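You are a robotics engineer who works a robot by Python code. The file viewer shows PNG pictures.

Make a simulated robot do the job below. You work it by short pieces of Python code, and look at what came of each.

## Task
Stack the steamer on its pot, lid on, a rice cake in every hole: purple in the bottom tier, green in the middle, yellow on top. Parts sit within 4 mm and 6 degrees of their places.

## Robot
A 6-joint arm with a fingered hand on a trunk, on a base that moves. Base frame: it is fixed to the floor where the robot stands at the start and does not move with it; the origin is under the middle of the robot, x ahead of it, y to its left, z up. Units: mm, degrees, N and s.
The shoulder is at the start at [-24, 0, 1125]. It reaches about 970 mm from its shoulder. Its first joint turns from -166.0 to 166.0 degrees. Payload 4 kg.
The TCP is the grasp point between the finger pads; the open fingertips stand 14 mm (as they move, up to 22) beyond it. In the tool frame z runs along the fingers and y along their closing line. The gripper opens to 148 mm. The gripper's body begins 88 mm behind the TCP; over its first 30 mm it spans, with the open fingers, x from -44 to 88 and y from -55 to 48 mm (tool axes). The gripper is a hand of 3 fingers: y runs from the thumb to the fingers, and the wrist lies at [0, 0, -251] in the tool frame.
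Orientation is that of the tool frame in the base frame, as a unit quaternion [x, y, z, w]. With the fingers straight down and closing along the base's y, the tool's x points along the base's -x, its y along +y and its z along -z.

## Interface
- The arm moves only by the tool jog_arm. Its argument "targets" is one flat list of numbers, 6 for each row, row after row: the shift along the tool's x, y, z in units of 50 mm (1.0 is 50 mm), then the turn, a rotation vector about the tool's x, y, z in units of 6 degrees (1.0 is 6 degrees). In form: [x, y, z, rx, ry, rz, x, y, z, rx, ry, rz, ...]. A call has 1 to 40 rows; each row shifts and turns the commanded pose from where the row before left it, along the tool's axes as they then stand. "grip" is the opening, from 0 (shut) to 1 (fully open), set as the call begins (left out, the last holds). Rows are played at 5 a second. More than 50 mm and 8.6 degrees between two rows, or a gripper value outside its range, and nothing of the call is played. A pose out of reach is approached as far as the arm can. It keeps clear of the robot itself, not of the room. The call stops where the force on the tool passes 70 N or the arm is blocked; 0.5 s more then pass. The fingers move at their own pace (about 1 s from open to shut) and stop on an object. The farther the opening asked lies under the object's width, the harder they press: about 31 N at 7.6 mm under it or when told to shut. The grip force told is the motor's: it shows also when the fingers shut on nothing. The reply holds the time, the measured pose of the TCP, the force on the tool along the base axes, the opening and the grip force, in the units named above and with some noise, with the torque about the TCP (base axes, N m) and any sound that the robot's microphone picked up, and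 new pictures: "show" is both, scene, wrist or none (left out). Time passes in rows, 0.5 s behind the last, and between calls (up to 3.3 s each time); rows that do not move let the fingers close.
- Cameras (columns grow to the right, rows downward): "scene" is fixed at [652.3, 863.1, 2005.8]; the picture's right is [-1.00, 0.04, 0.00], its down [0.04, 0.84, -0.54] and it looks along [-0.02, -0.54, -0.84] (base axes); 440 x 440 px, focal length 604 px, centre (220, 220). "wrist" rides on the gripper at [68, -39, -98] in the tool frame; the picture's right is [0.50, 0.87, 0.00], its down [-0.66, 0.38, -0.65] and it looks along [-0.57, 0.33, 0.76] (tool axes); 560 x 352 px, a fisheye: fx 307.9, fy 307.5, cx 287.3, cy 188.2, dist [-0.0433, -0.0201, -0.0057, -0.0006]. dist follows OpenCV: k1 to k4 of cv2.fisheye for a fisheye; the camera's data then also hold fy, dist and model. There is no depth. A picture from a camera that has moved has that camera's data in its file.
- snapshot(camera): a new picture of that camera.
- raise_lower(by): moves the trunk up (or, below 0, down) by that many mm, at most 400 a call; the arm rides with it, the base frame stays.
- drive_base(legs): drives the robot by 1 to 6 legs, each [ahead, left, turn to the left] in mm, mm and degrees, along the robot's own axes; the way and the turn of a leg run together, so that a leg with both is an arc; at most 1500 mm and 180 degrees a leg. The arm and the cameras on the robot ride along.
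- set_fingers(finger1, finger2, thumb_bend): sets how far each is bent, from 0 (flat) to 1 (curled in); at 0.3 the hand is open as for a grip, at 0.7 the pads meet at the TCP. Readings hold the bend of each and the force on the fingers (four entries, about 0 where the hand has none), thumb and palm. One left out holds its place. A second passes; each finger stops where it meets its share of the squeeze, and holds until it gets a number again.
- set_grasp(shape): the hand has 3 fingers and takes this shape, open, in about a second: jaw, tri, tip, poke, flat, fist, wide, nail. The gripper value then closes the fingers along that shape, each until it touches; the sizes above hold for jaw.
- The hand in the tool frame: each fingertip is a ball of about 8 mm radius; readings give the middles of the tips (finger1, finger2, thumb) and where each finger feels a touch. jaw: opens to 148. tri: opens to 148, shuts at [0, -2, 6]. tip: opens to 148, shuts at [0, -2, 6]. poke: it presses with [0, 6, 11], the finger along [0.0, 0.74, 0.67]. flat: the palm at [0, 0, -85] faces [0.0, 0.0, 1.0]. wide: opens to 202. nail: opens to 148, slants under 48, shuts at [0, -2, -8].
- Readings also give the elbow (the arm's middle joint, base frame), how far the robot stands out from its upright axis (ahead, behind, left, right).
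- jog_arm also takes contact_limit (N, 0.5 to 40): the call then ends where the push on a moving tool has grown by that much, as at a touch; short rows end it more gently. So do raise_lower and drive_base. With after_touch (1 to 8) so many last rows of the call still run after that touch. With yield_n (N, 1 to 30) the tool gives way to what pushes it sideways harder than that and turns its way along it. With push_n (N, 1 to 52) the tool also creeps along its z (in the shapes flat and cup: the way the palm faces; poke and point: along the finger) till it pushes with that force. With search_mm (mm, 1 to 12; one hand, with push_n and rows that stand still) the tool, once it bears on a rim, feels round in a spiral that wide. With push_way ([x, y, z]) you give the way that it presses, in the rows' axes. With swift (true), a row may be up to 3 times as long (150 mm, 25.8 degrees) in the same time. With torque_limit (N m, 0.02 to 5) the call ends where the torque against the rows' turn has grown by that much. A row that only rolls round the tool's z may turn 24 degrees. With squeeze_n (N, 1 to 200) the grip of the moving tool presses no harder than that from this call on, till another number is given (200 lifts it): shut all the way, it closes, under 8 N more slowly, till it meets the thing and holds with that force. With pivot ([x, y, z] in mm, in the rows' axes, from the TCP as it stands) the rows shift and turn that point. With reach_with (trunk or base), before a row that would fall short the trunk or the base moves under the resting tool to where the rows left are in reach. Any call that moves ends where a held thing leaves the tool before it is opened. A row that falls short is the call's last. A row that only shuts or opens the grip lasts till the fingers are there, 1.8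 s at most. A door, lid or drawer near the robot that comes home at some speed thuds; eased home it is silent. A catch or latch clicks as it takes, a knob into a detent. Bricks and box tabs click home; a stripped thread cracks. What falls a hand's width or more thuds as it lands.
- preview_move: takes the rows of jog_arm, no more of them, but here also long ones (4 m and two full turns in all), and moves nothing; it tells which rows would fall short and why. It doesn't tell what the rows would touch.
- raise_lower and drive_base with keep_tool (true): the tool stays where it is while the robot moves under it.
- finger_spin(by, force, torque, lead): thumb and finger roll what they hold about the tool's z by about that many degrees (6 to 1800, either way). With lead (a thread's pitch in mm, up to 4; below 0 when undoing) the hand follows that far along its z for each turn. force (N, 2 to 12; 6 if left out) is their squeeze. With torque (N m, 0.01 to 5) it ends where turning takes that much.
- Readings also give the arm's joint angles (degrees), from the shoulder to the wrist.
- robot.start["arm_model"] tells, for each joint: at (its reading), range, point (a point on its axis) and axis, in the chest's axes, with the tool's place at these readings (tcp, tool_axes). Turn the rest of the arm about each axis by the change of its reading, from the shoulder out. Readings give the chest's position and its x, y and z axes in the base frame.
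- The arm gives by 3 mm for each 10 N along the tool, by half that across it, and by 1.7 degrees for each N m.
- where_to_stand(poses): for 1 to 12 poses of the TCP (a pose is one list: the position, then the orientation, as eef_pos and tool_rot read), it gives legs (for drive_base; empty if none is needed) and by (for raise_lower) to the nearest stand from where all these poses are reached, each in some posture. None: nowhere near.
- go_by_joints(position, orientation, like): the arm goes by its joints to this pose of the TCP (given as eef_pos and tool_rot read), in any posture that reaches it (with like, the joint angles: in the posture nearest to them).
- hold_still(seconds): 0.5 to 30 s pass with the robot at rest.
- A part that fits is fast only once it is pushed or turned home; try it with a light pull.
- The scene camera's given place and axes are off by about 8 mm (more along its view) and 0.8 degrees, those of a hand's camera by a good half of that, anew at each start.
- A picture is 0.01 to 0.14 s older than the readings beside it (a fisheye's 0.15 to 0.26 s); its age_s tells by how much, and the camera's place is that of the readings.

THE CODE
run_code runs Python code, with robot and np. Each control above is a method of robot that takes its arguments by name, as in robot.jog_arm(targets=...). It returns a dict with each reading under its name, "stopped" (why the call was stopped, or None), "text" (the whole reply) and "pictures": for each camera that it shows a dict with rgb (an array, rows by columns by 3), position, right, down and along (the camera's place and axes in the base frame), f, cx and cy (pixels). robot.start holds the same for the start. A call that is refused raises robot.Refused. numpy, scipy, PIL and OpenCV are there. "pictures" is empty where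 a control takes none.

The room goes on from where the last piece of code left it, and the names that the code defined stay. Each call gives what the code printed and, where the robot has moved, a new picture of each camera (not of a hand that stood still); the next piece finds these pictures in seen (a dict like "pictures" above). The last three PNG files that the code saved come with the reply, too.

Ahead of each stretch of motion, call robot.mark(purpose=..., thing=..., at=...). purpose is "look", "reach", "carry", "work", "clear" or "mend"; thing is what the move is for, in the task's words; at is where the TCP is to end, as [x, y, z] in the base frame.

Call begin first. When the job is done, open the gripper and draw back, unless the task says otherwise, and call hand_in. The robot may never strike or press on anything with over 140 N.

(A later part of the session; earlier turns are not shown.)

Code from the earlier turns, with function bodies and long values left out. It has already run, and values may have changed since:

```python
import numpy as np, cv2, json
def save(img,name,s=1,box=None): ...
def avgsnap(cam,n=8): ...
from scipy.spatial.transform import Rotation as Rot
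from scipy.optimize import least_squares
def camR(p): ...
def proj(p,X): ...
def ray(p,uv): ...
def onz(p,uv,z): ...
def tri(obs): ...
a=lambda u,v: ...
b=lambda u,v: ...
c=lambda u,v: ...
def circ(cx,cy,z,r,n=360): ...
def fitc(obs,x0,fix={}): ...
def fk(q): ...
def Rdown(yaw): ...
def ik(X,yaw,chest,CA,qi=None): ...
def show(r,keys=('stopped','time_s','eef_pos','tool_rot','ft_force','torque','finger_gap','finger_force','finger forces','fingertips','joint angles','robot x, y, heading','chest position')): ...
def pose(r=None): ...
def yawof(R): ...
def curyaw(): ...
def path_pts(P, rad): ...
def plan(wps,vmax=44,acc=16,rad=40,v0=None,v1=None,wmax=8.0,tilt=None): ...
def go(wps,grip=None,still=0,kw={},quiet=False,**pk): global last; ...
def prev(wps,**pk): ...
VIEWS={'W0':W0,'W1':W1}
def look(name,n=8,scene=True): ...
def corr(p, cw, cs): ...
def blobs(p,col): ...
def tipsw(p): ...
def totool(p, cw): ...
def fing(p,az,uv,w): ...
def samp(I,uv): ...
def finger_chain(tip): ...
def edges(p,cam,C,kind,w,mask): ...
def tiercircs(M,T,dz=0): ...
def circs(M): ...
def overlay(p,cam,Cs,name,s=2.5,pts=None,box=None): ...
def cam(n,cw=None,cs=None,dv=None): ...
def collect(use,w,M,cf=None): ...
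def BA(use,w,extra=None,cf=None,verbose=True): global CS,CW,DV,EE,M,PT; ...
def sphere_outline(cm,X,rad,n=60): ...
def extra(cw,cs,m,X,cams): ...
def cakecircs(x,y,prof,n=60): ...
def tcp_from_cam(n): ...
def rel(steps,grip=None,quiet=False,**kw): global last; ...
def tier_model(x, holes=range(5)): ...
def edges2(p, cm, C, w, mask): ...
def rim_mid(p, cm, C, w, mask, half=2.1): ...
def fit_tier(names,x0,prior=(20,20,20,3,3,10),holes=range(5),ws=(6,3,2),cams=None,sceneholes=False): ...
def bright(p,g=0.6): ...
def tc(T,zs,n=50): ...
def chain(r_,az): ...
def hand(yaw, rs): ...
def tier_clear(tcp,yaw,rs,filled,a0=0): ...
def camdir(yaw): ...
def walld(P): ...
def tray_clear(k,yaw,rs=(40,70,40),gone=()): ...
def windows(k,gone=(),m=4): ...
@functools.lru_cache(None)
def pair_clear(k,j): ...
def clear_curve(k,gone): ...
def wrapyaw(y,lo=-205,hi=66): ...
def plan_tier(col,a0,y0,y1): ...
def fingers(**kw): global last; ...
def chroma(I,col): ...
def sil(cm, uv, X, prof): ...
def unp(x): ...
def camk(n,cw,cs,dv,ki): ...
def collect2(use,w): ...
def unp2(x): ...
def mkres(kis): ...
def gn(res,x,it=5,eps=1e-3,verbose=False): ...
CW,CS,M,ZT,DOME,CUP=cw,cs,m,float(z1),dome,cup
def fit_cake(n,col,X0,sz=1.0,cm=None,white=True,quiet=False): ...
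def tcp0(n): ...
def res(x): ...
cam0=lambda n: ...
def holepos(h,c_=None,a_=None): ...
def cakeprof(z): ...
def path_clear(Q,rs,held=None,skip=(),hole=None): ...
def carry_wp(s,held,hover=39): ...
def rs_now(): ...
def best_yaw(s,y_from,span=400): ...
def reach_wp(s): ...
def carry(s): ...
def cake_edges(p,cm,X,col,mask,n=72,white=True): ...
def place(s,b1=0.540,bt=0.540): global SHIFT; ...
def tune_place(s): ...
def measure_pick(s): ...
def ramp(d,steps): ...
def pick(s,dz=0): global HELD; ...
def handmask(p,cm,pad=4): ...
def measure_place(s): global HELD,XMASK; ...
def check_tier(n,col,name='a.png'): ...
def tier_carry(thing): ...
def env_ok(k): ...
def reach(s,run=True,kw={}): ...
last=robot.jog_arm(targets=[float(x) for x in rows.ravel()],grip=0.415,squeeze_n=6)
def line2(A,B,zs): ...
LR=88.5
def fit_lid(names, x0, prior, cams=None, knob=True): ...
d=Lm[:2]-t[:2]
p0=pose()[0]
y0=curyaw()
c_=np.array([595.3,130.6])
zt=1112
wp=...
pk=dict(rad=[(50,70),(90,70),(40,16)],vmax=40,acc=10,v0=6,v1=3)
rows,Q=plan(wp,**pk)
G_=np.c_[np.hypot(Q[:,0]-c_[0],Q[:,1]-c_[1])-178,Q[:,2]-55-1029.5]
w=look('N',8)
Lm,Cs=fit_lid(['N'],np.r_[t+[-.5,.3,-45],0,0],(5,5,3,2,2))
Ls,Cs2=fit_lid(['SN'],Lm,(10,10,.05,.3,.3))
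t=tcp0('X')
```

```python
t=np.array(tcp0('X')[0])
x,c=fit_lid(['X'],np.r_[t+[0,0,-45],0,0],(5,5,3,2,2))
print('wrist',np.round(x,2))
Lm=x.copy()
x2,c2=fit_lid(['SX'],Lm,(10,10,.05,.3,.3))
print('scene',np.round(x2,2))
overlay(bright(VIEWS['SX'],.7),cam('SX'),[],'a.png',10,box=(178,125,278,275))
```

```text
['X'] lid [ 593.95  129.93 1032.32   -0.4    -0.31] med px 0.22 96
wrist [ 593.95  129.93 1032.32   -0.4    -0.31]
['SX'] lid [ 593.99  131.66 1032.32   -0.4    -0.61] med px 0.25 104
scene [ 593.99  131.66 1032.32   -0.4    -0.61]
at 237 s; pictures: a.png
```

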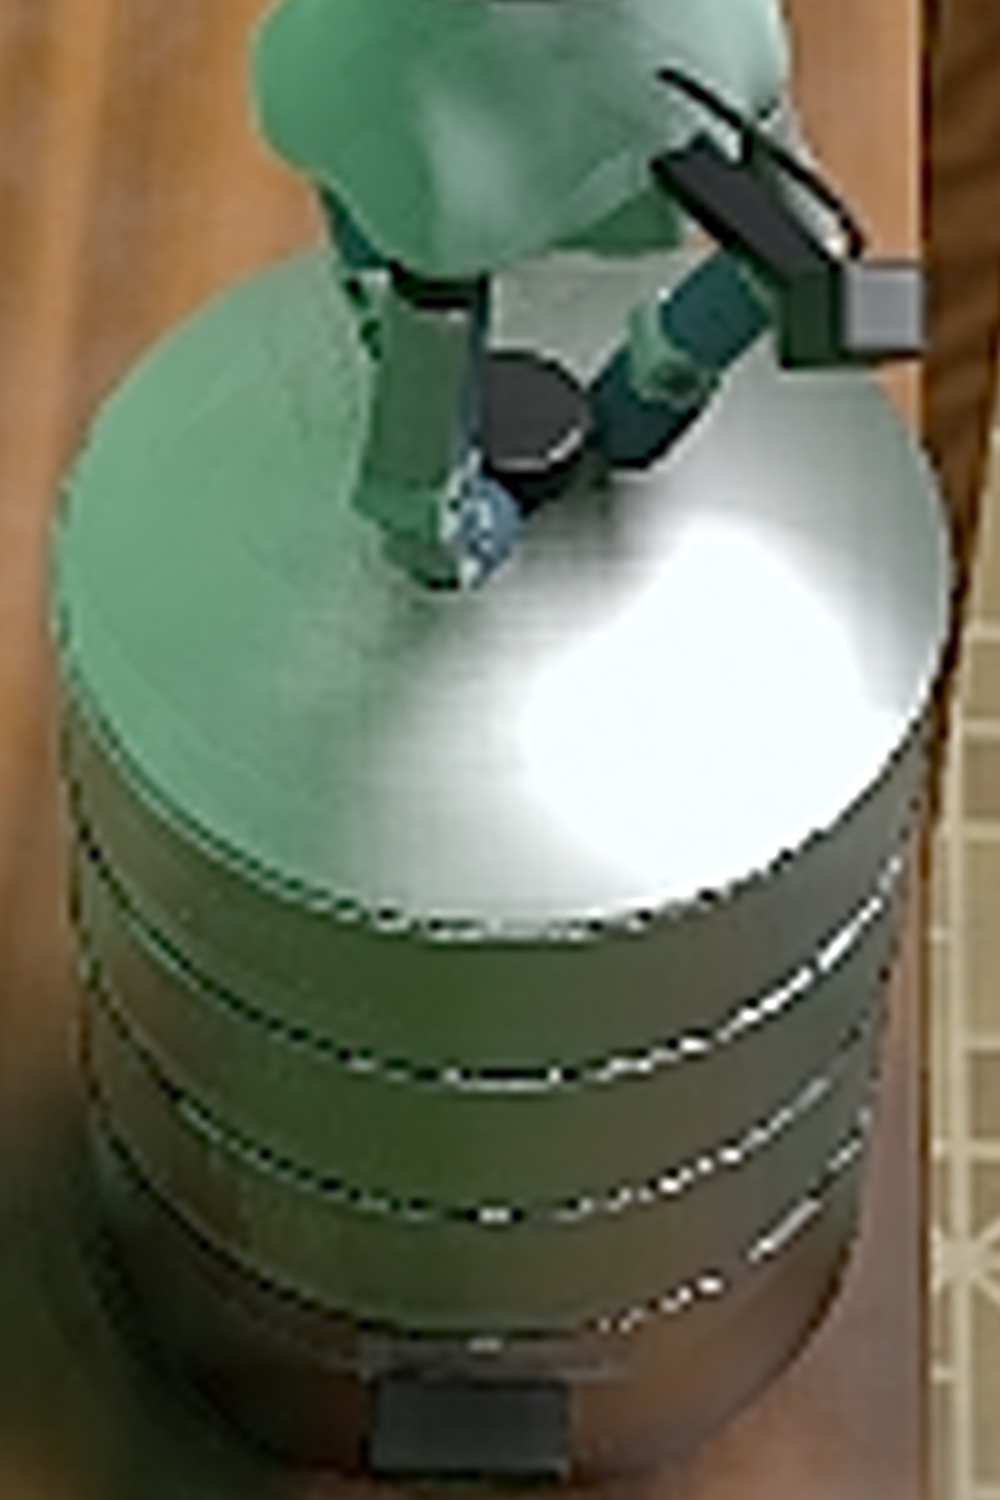

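```python
print(LR)
c=cam('SX'); p=VIEWS['SX']
for z in (874.5,926,977.5,1029,1032.3):
    P=circ(595,131.1,z,LR,160); uv=proj(c,P); i=np.argmax(uv[:,1]); print(z,np.round(uv[i],2), np.round((uv[i]-[178,125]+.5)*10))
overlay(bright(p,.7),c,[circ(595,131.1,z,LR,160) for z in (874.5,926,977.5,1029)],'a.png',12,box=(178,180,278,270))
r=robot.hold_still(seconds=0.5); print(r['eef_pos'],r['ft_force'],r['torque'])
```

```text
88.5
874.5 [226.95 258.31] [ 494. 1338.]
926 [227.48 245.93] [ 500. 1214.]
977.5 [228.05 232.66] [ 505. 1082.]
1029 [228.66 218.41] [512. 939.]
1032.3 [228.7  217.46] [512. 930.]
[593.8, 130.3, 1079.6] [-0.5, -0.8, 0.5] [-0.02, 0.07, 0.02]
at 237 s; pictures: scene, wrist, a.png
```

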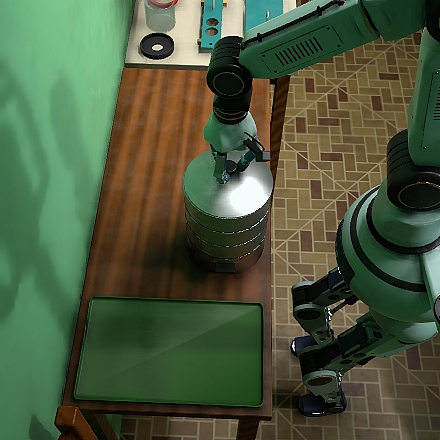

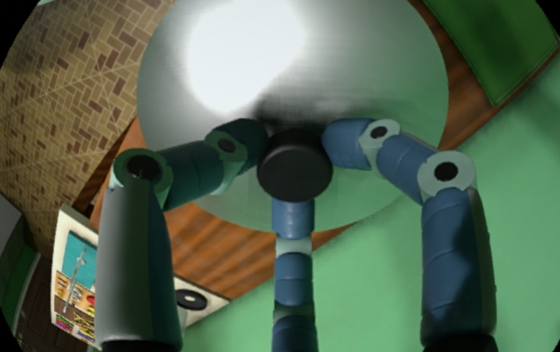

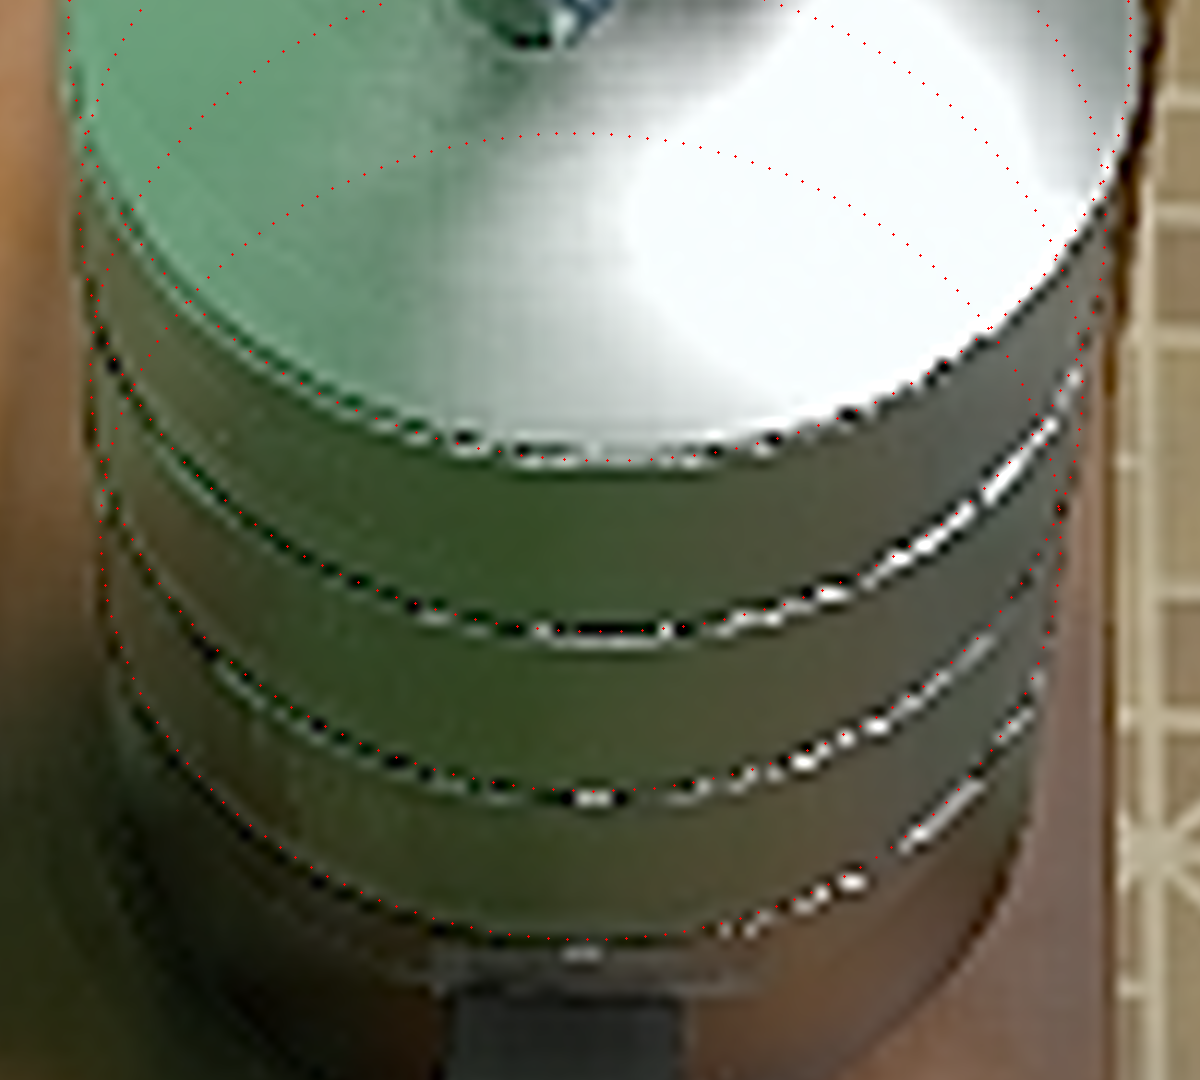

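```python
y=curyaw(); print(y)
print(prev([[594,130,1135,y],[560,30,1200,y]]))
```

```text
-83.51469070388022
7 every row is in reach
fingertips at the last pose, as now bent (base frame): [[569.0, 49.0, 1192.0], [571.0, 14.0, 1192.0], [539.0, 27.0, 1192.0]]
None
at 237 s; pictures: scene, wrist
```

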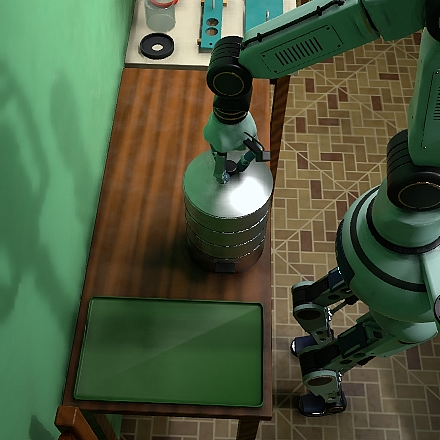

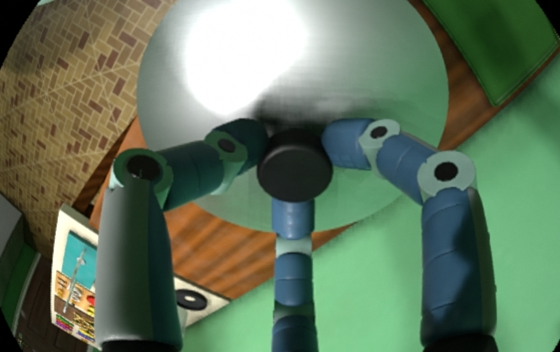

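```python
robot.mark(purpose='clear',thing='lid',at=[560,30,1200])
rel([[0,0,0]],grip=0.45)
print(last['touch'] if 'touch' in last else None)
if last['stopped'] is None and last['finger_gap']>45:
    go([[594,130,1140,y],[560,30,1200,y]],grip=1.0,still=1)
    look('Z',8)
```

```text
stopped: None | time_s: 238.4 | eef_pos: [594.4, 130.0, 1077.6] | tool_rot: [0.666, 0.746, -0.001, -0.001] | ft_force: [1.4, 0.1, -0.4] | torque: [-0.02, 0.01, -0.04] | finger_gap: 66.9 | finger_force: 0.1 | finger forces: [0.1, 0.0, 0.0, 0.0, 0.0, 0.1] | fingertips: [[36.9, 20.4, 5.8], [-35.9, 19.5, 6.3], [-0.6, -40.8, 5.8]]
None
stopped: None | time_s: 240.2 | eef_pos: [556.6, 29.5, 1200.2] | tool_rot: [0.666, 0.746, 0.001, 0.003] | ft_force: [1.5, -0.8, 0.2] | torque: [-0.01, 0.0, -0.01] | finger_gap: 147.5 | finger_force: 0.1 | finger forces: [0.1, 0.1, 0.1, 0.1, 0.0, 0.0]
at 240 s; pictures: scene, wrist
```

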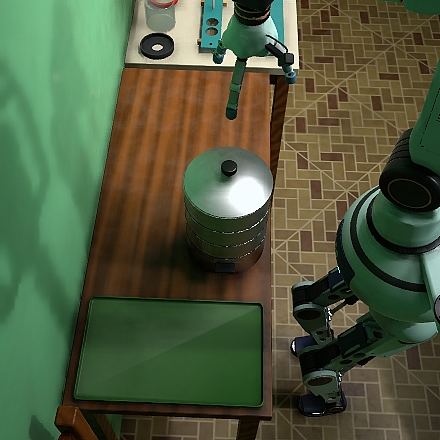

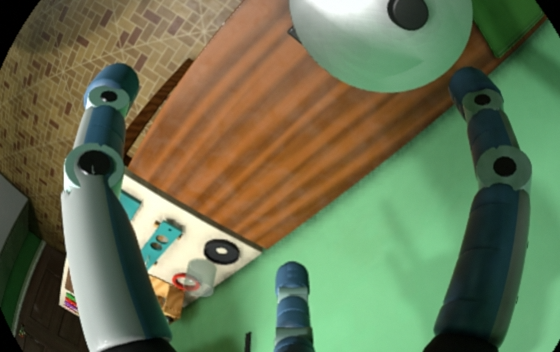

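```python
xa,_=fit_lid(['SZ'],[595,131.1,1031,0,0],(10,10,1.5,2,2))
xb,_=fit_lid(['Z'],[595,130,1031,0,0],(10,10,4,2,2))
xc,cc=fit_lid(['Z','SZ'],[595,131,1031,0,0],(10,10,6,3,3))
overlay(bright(VIEWS['SZ'],.7),cam('SZ'),[],'a.png',8,box=(178,135,278,280))
overlay(bright(VIEWS['Z'],.8),cam0('Z'),[],'b.png',5,box=(270,0,490,110))
```

```text
['SZ'] lid [ 594.39  135.69 1037.54   -0.07    0.17] med px 0.23 164
['Z'] lid [ 593.37  126.04 1033.15   -0.3    -0.09] med px 0.2 110
['Z', 'SZ'] lid [ 595.01  126.38 1029.32   -0.6    -0.71] med px 0.74 258
at 240 s; pictures: a.png, b.png
```

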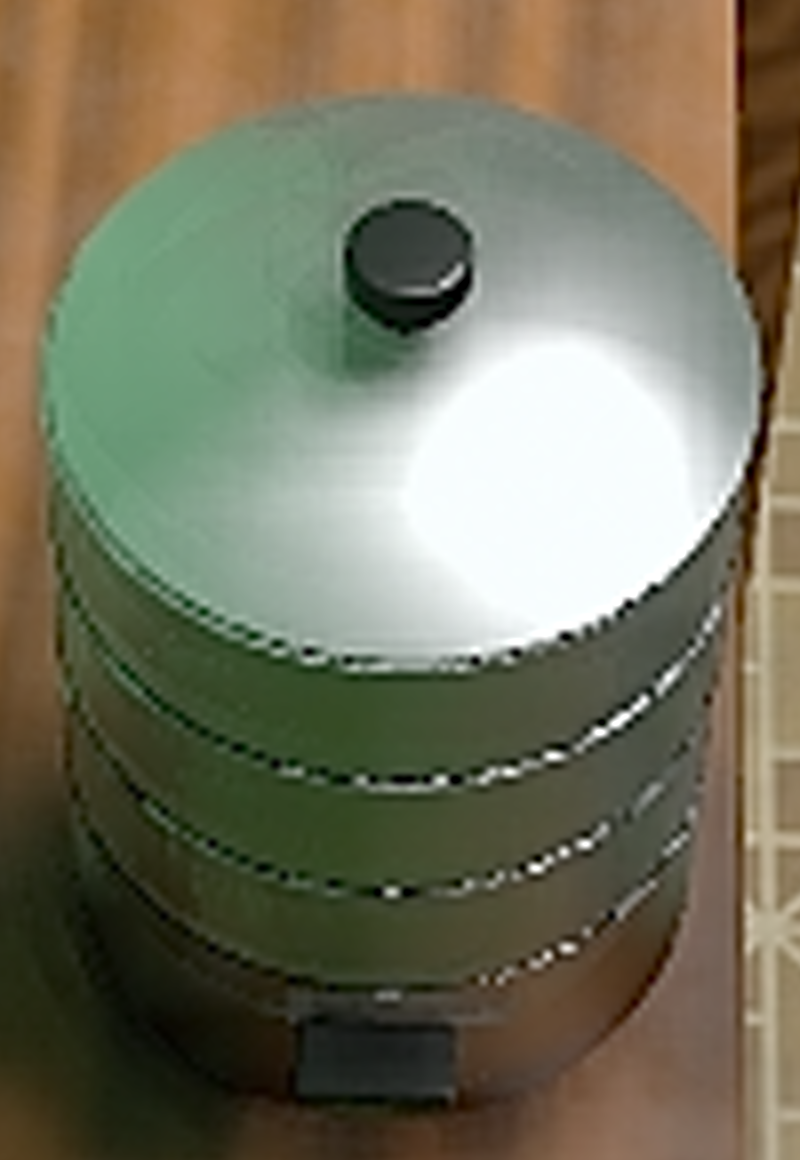

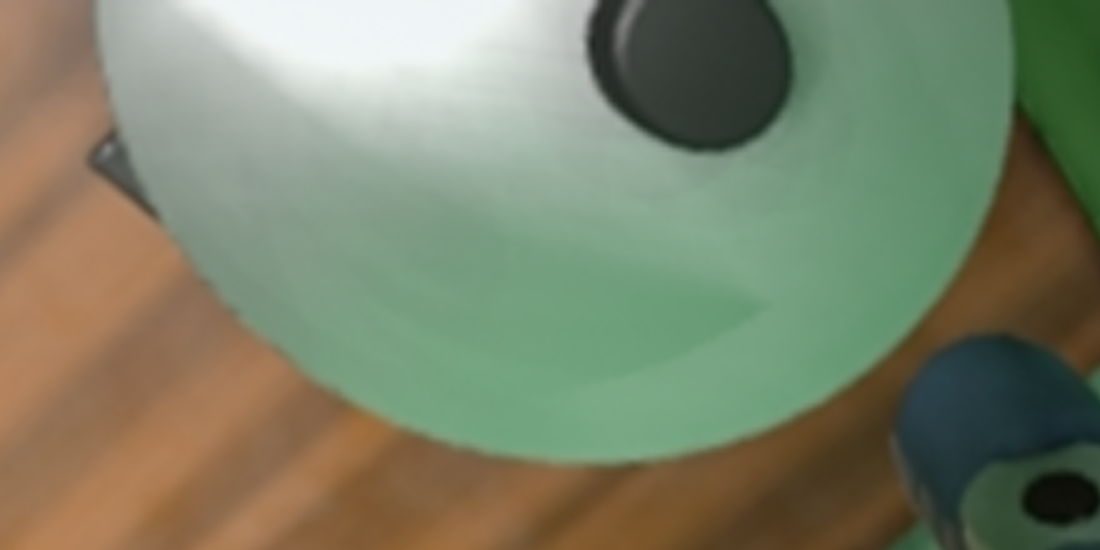

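```python
ks=list(VIEWS.keys()); print(ks[-12:])
for n in [k for k in ks[-10:] if not k.startswith('S') and 'S'+k in VIEWS and k!='Z']:
    try:
        t=np.array(tcp0(n)[0]); print(n,'tcp',t)
        xw,_=fit_lid([n],np.r_[t+[0,0,-45],0,0],(5,5,3,2,2))
        xs,_=fit_lid(['S'+n],xw,(10,10,1.5,2,2))
    except Exception as e: print(n,e)
# knob position in the final scene picture against the stack's axis
overlay(bright(VIEWS['SZ'],.7),cam('SZ'),[circ(595,131.1,1031.5,LR,160),circ(595,131.1,1031.5+46.3,15.2,48)],'a.png',11,box=(178,140,278,228))
```

```text
['V', 'SV', 'L', 'SL', 'M', 'SM', 'N', 'SN', 'X', 'SX', 'Z', 'SZ']
L tcp [ 663.17 -322.94  853.47]
['L'] lid [ 662.62 -321.15  806.31   -0.29   -0.23] med px 0.22 126
['SL'] lid [ 662.45 -320.53  807.53   -0.14    0.05] med px 0.23 125
M tcp [ 662.6  -321.67  854.74]
['M'] lid [ 662.11 -321.33  809.25   -0.37   -0.25] med px 0.11 98
['SM'] lid [ 662.31 -318.32  809.77   -0.05    0.21] med px 0.18 125
N tcp [ 595.54  128.44 1092.37]
['N'] lid [ 595.55  128.81 1047.38   -0.57   -0.93] med px 0.21 83
['SN'] lid [ 595.96  132.22 1050.81   -0.71   -0.42] med px 0.2 109
X tcp [ 594.38  129.52 1077.09]
['X'] lid [ 593.95  129.93 1032.32   -0.4    -0.31] med px 0.22 96
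['SX'] lid [ 594.32  133.68 1034.62    0.29   -1.13] med px 0.24 107
at 240 s; pictures: a.png
```

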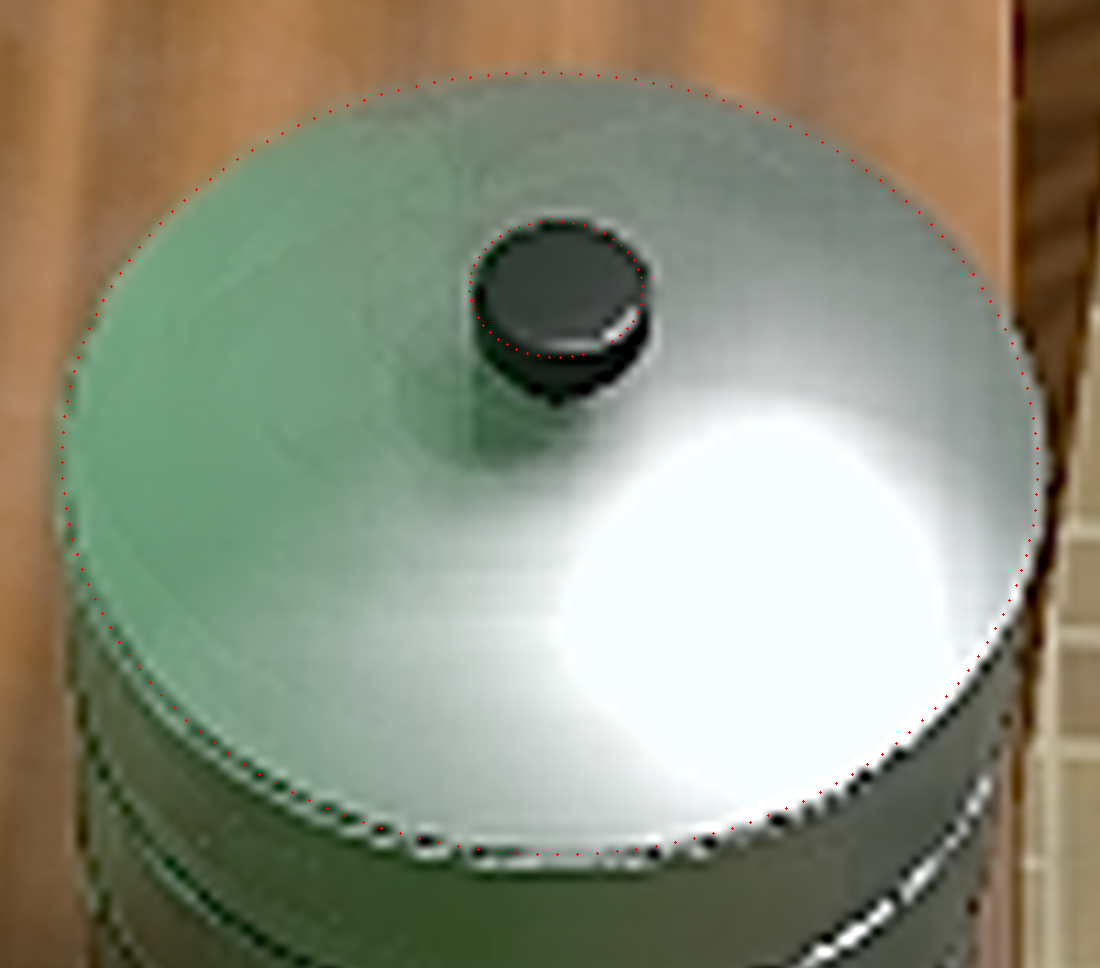

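Request:
hand_in()

```text
Handed in.
```

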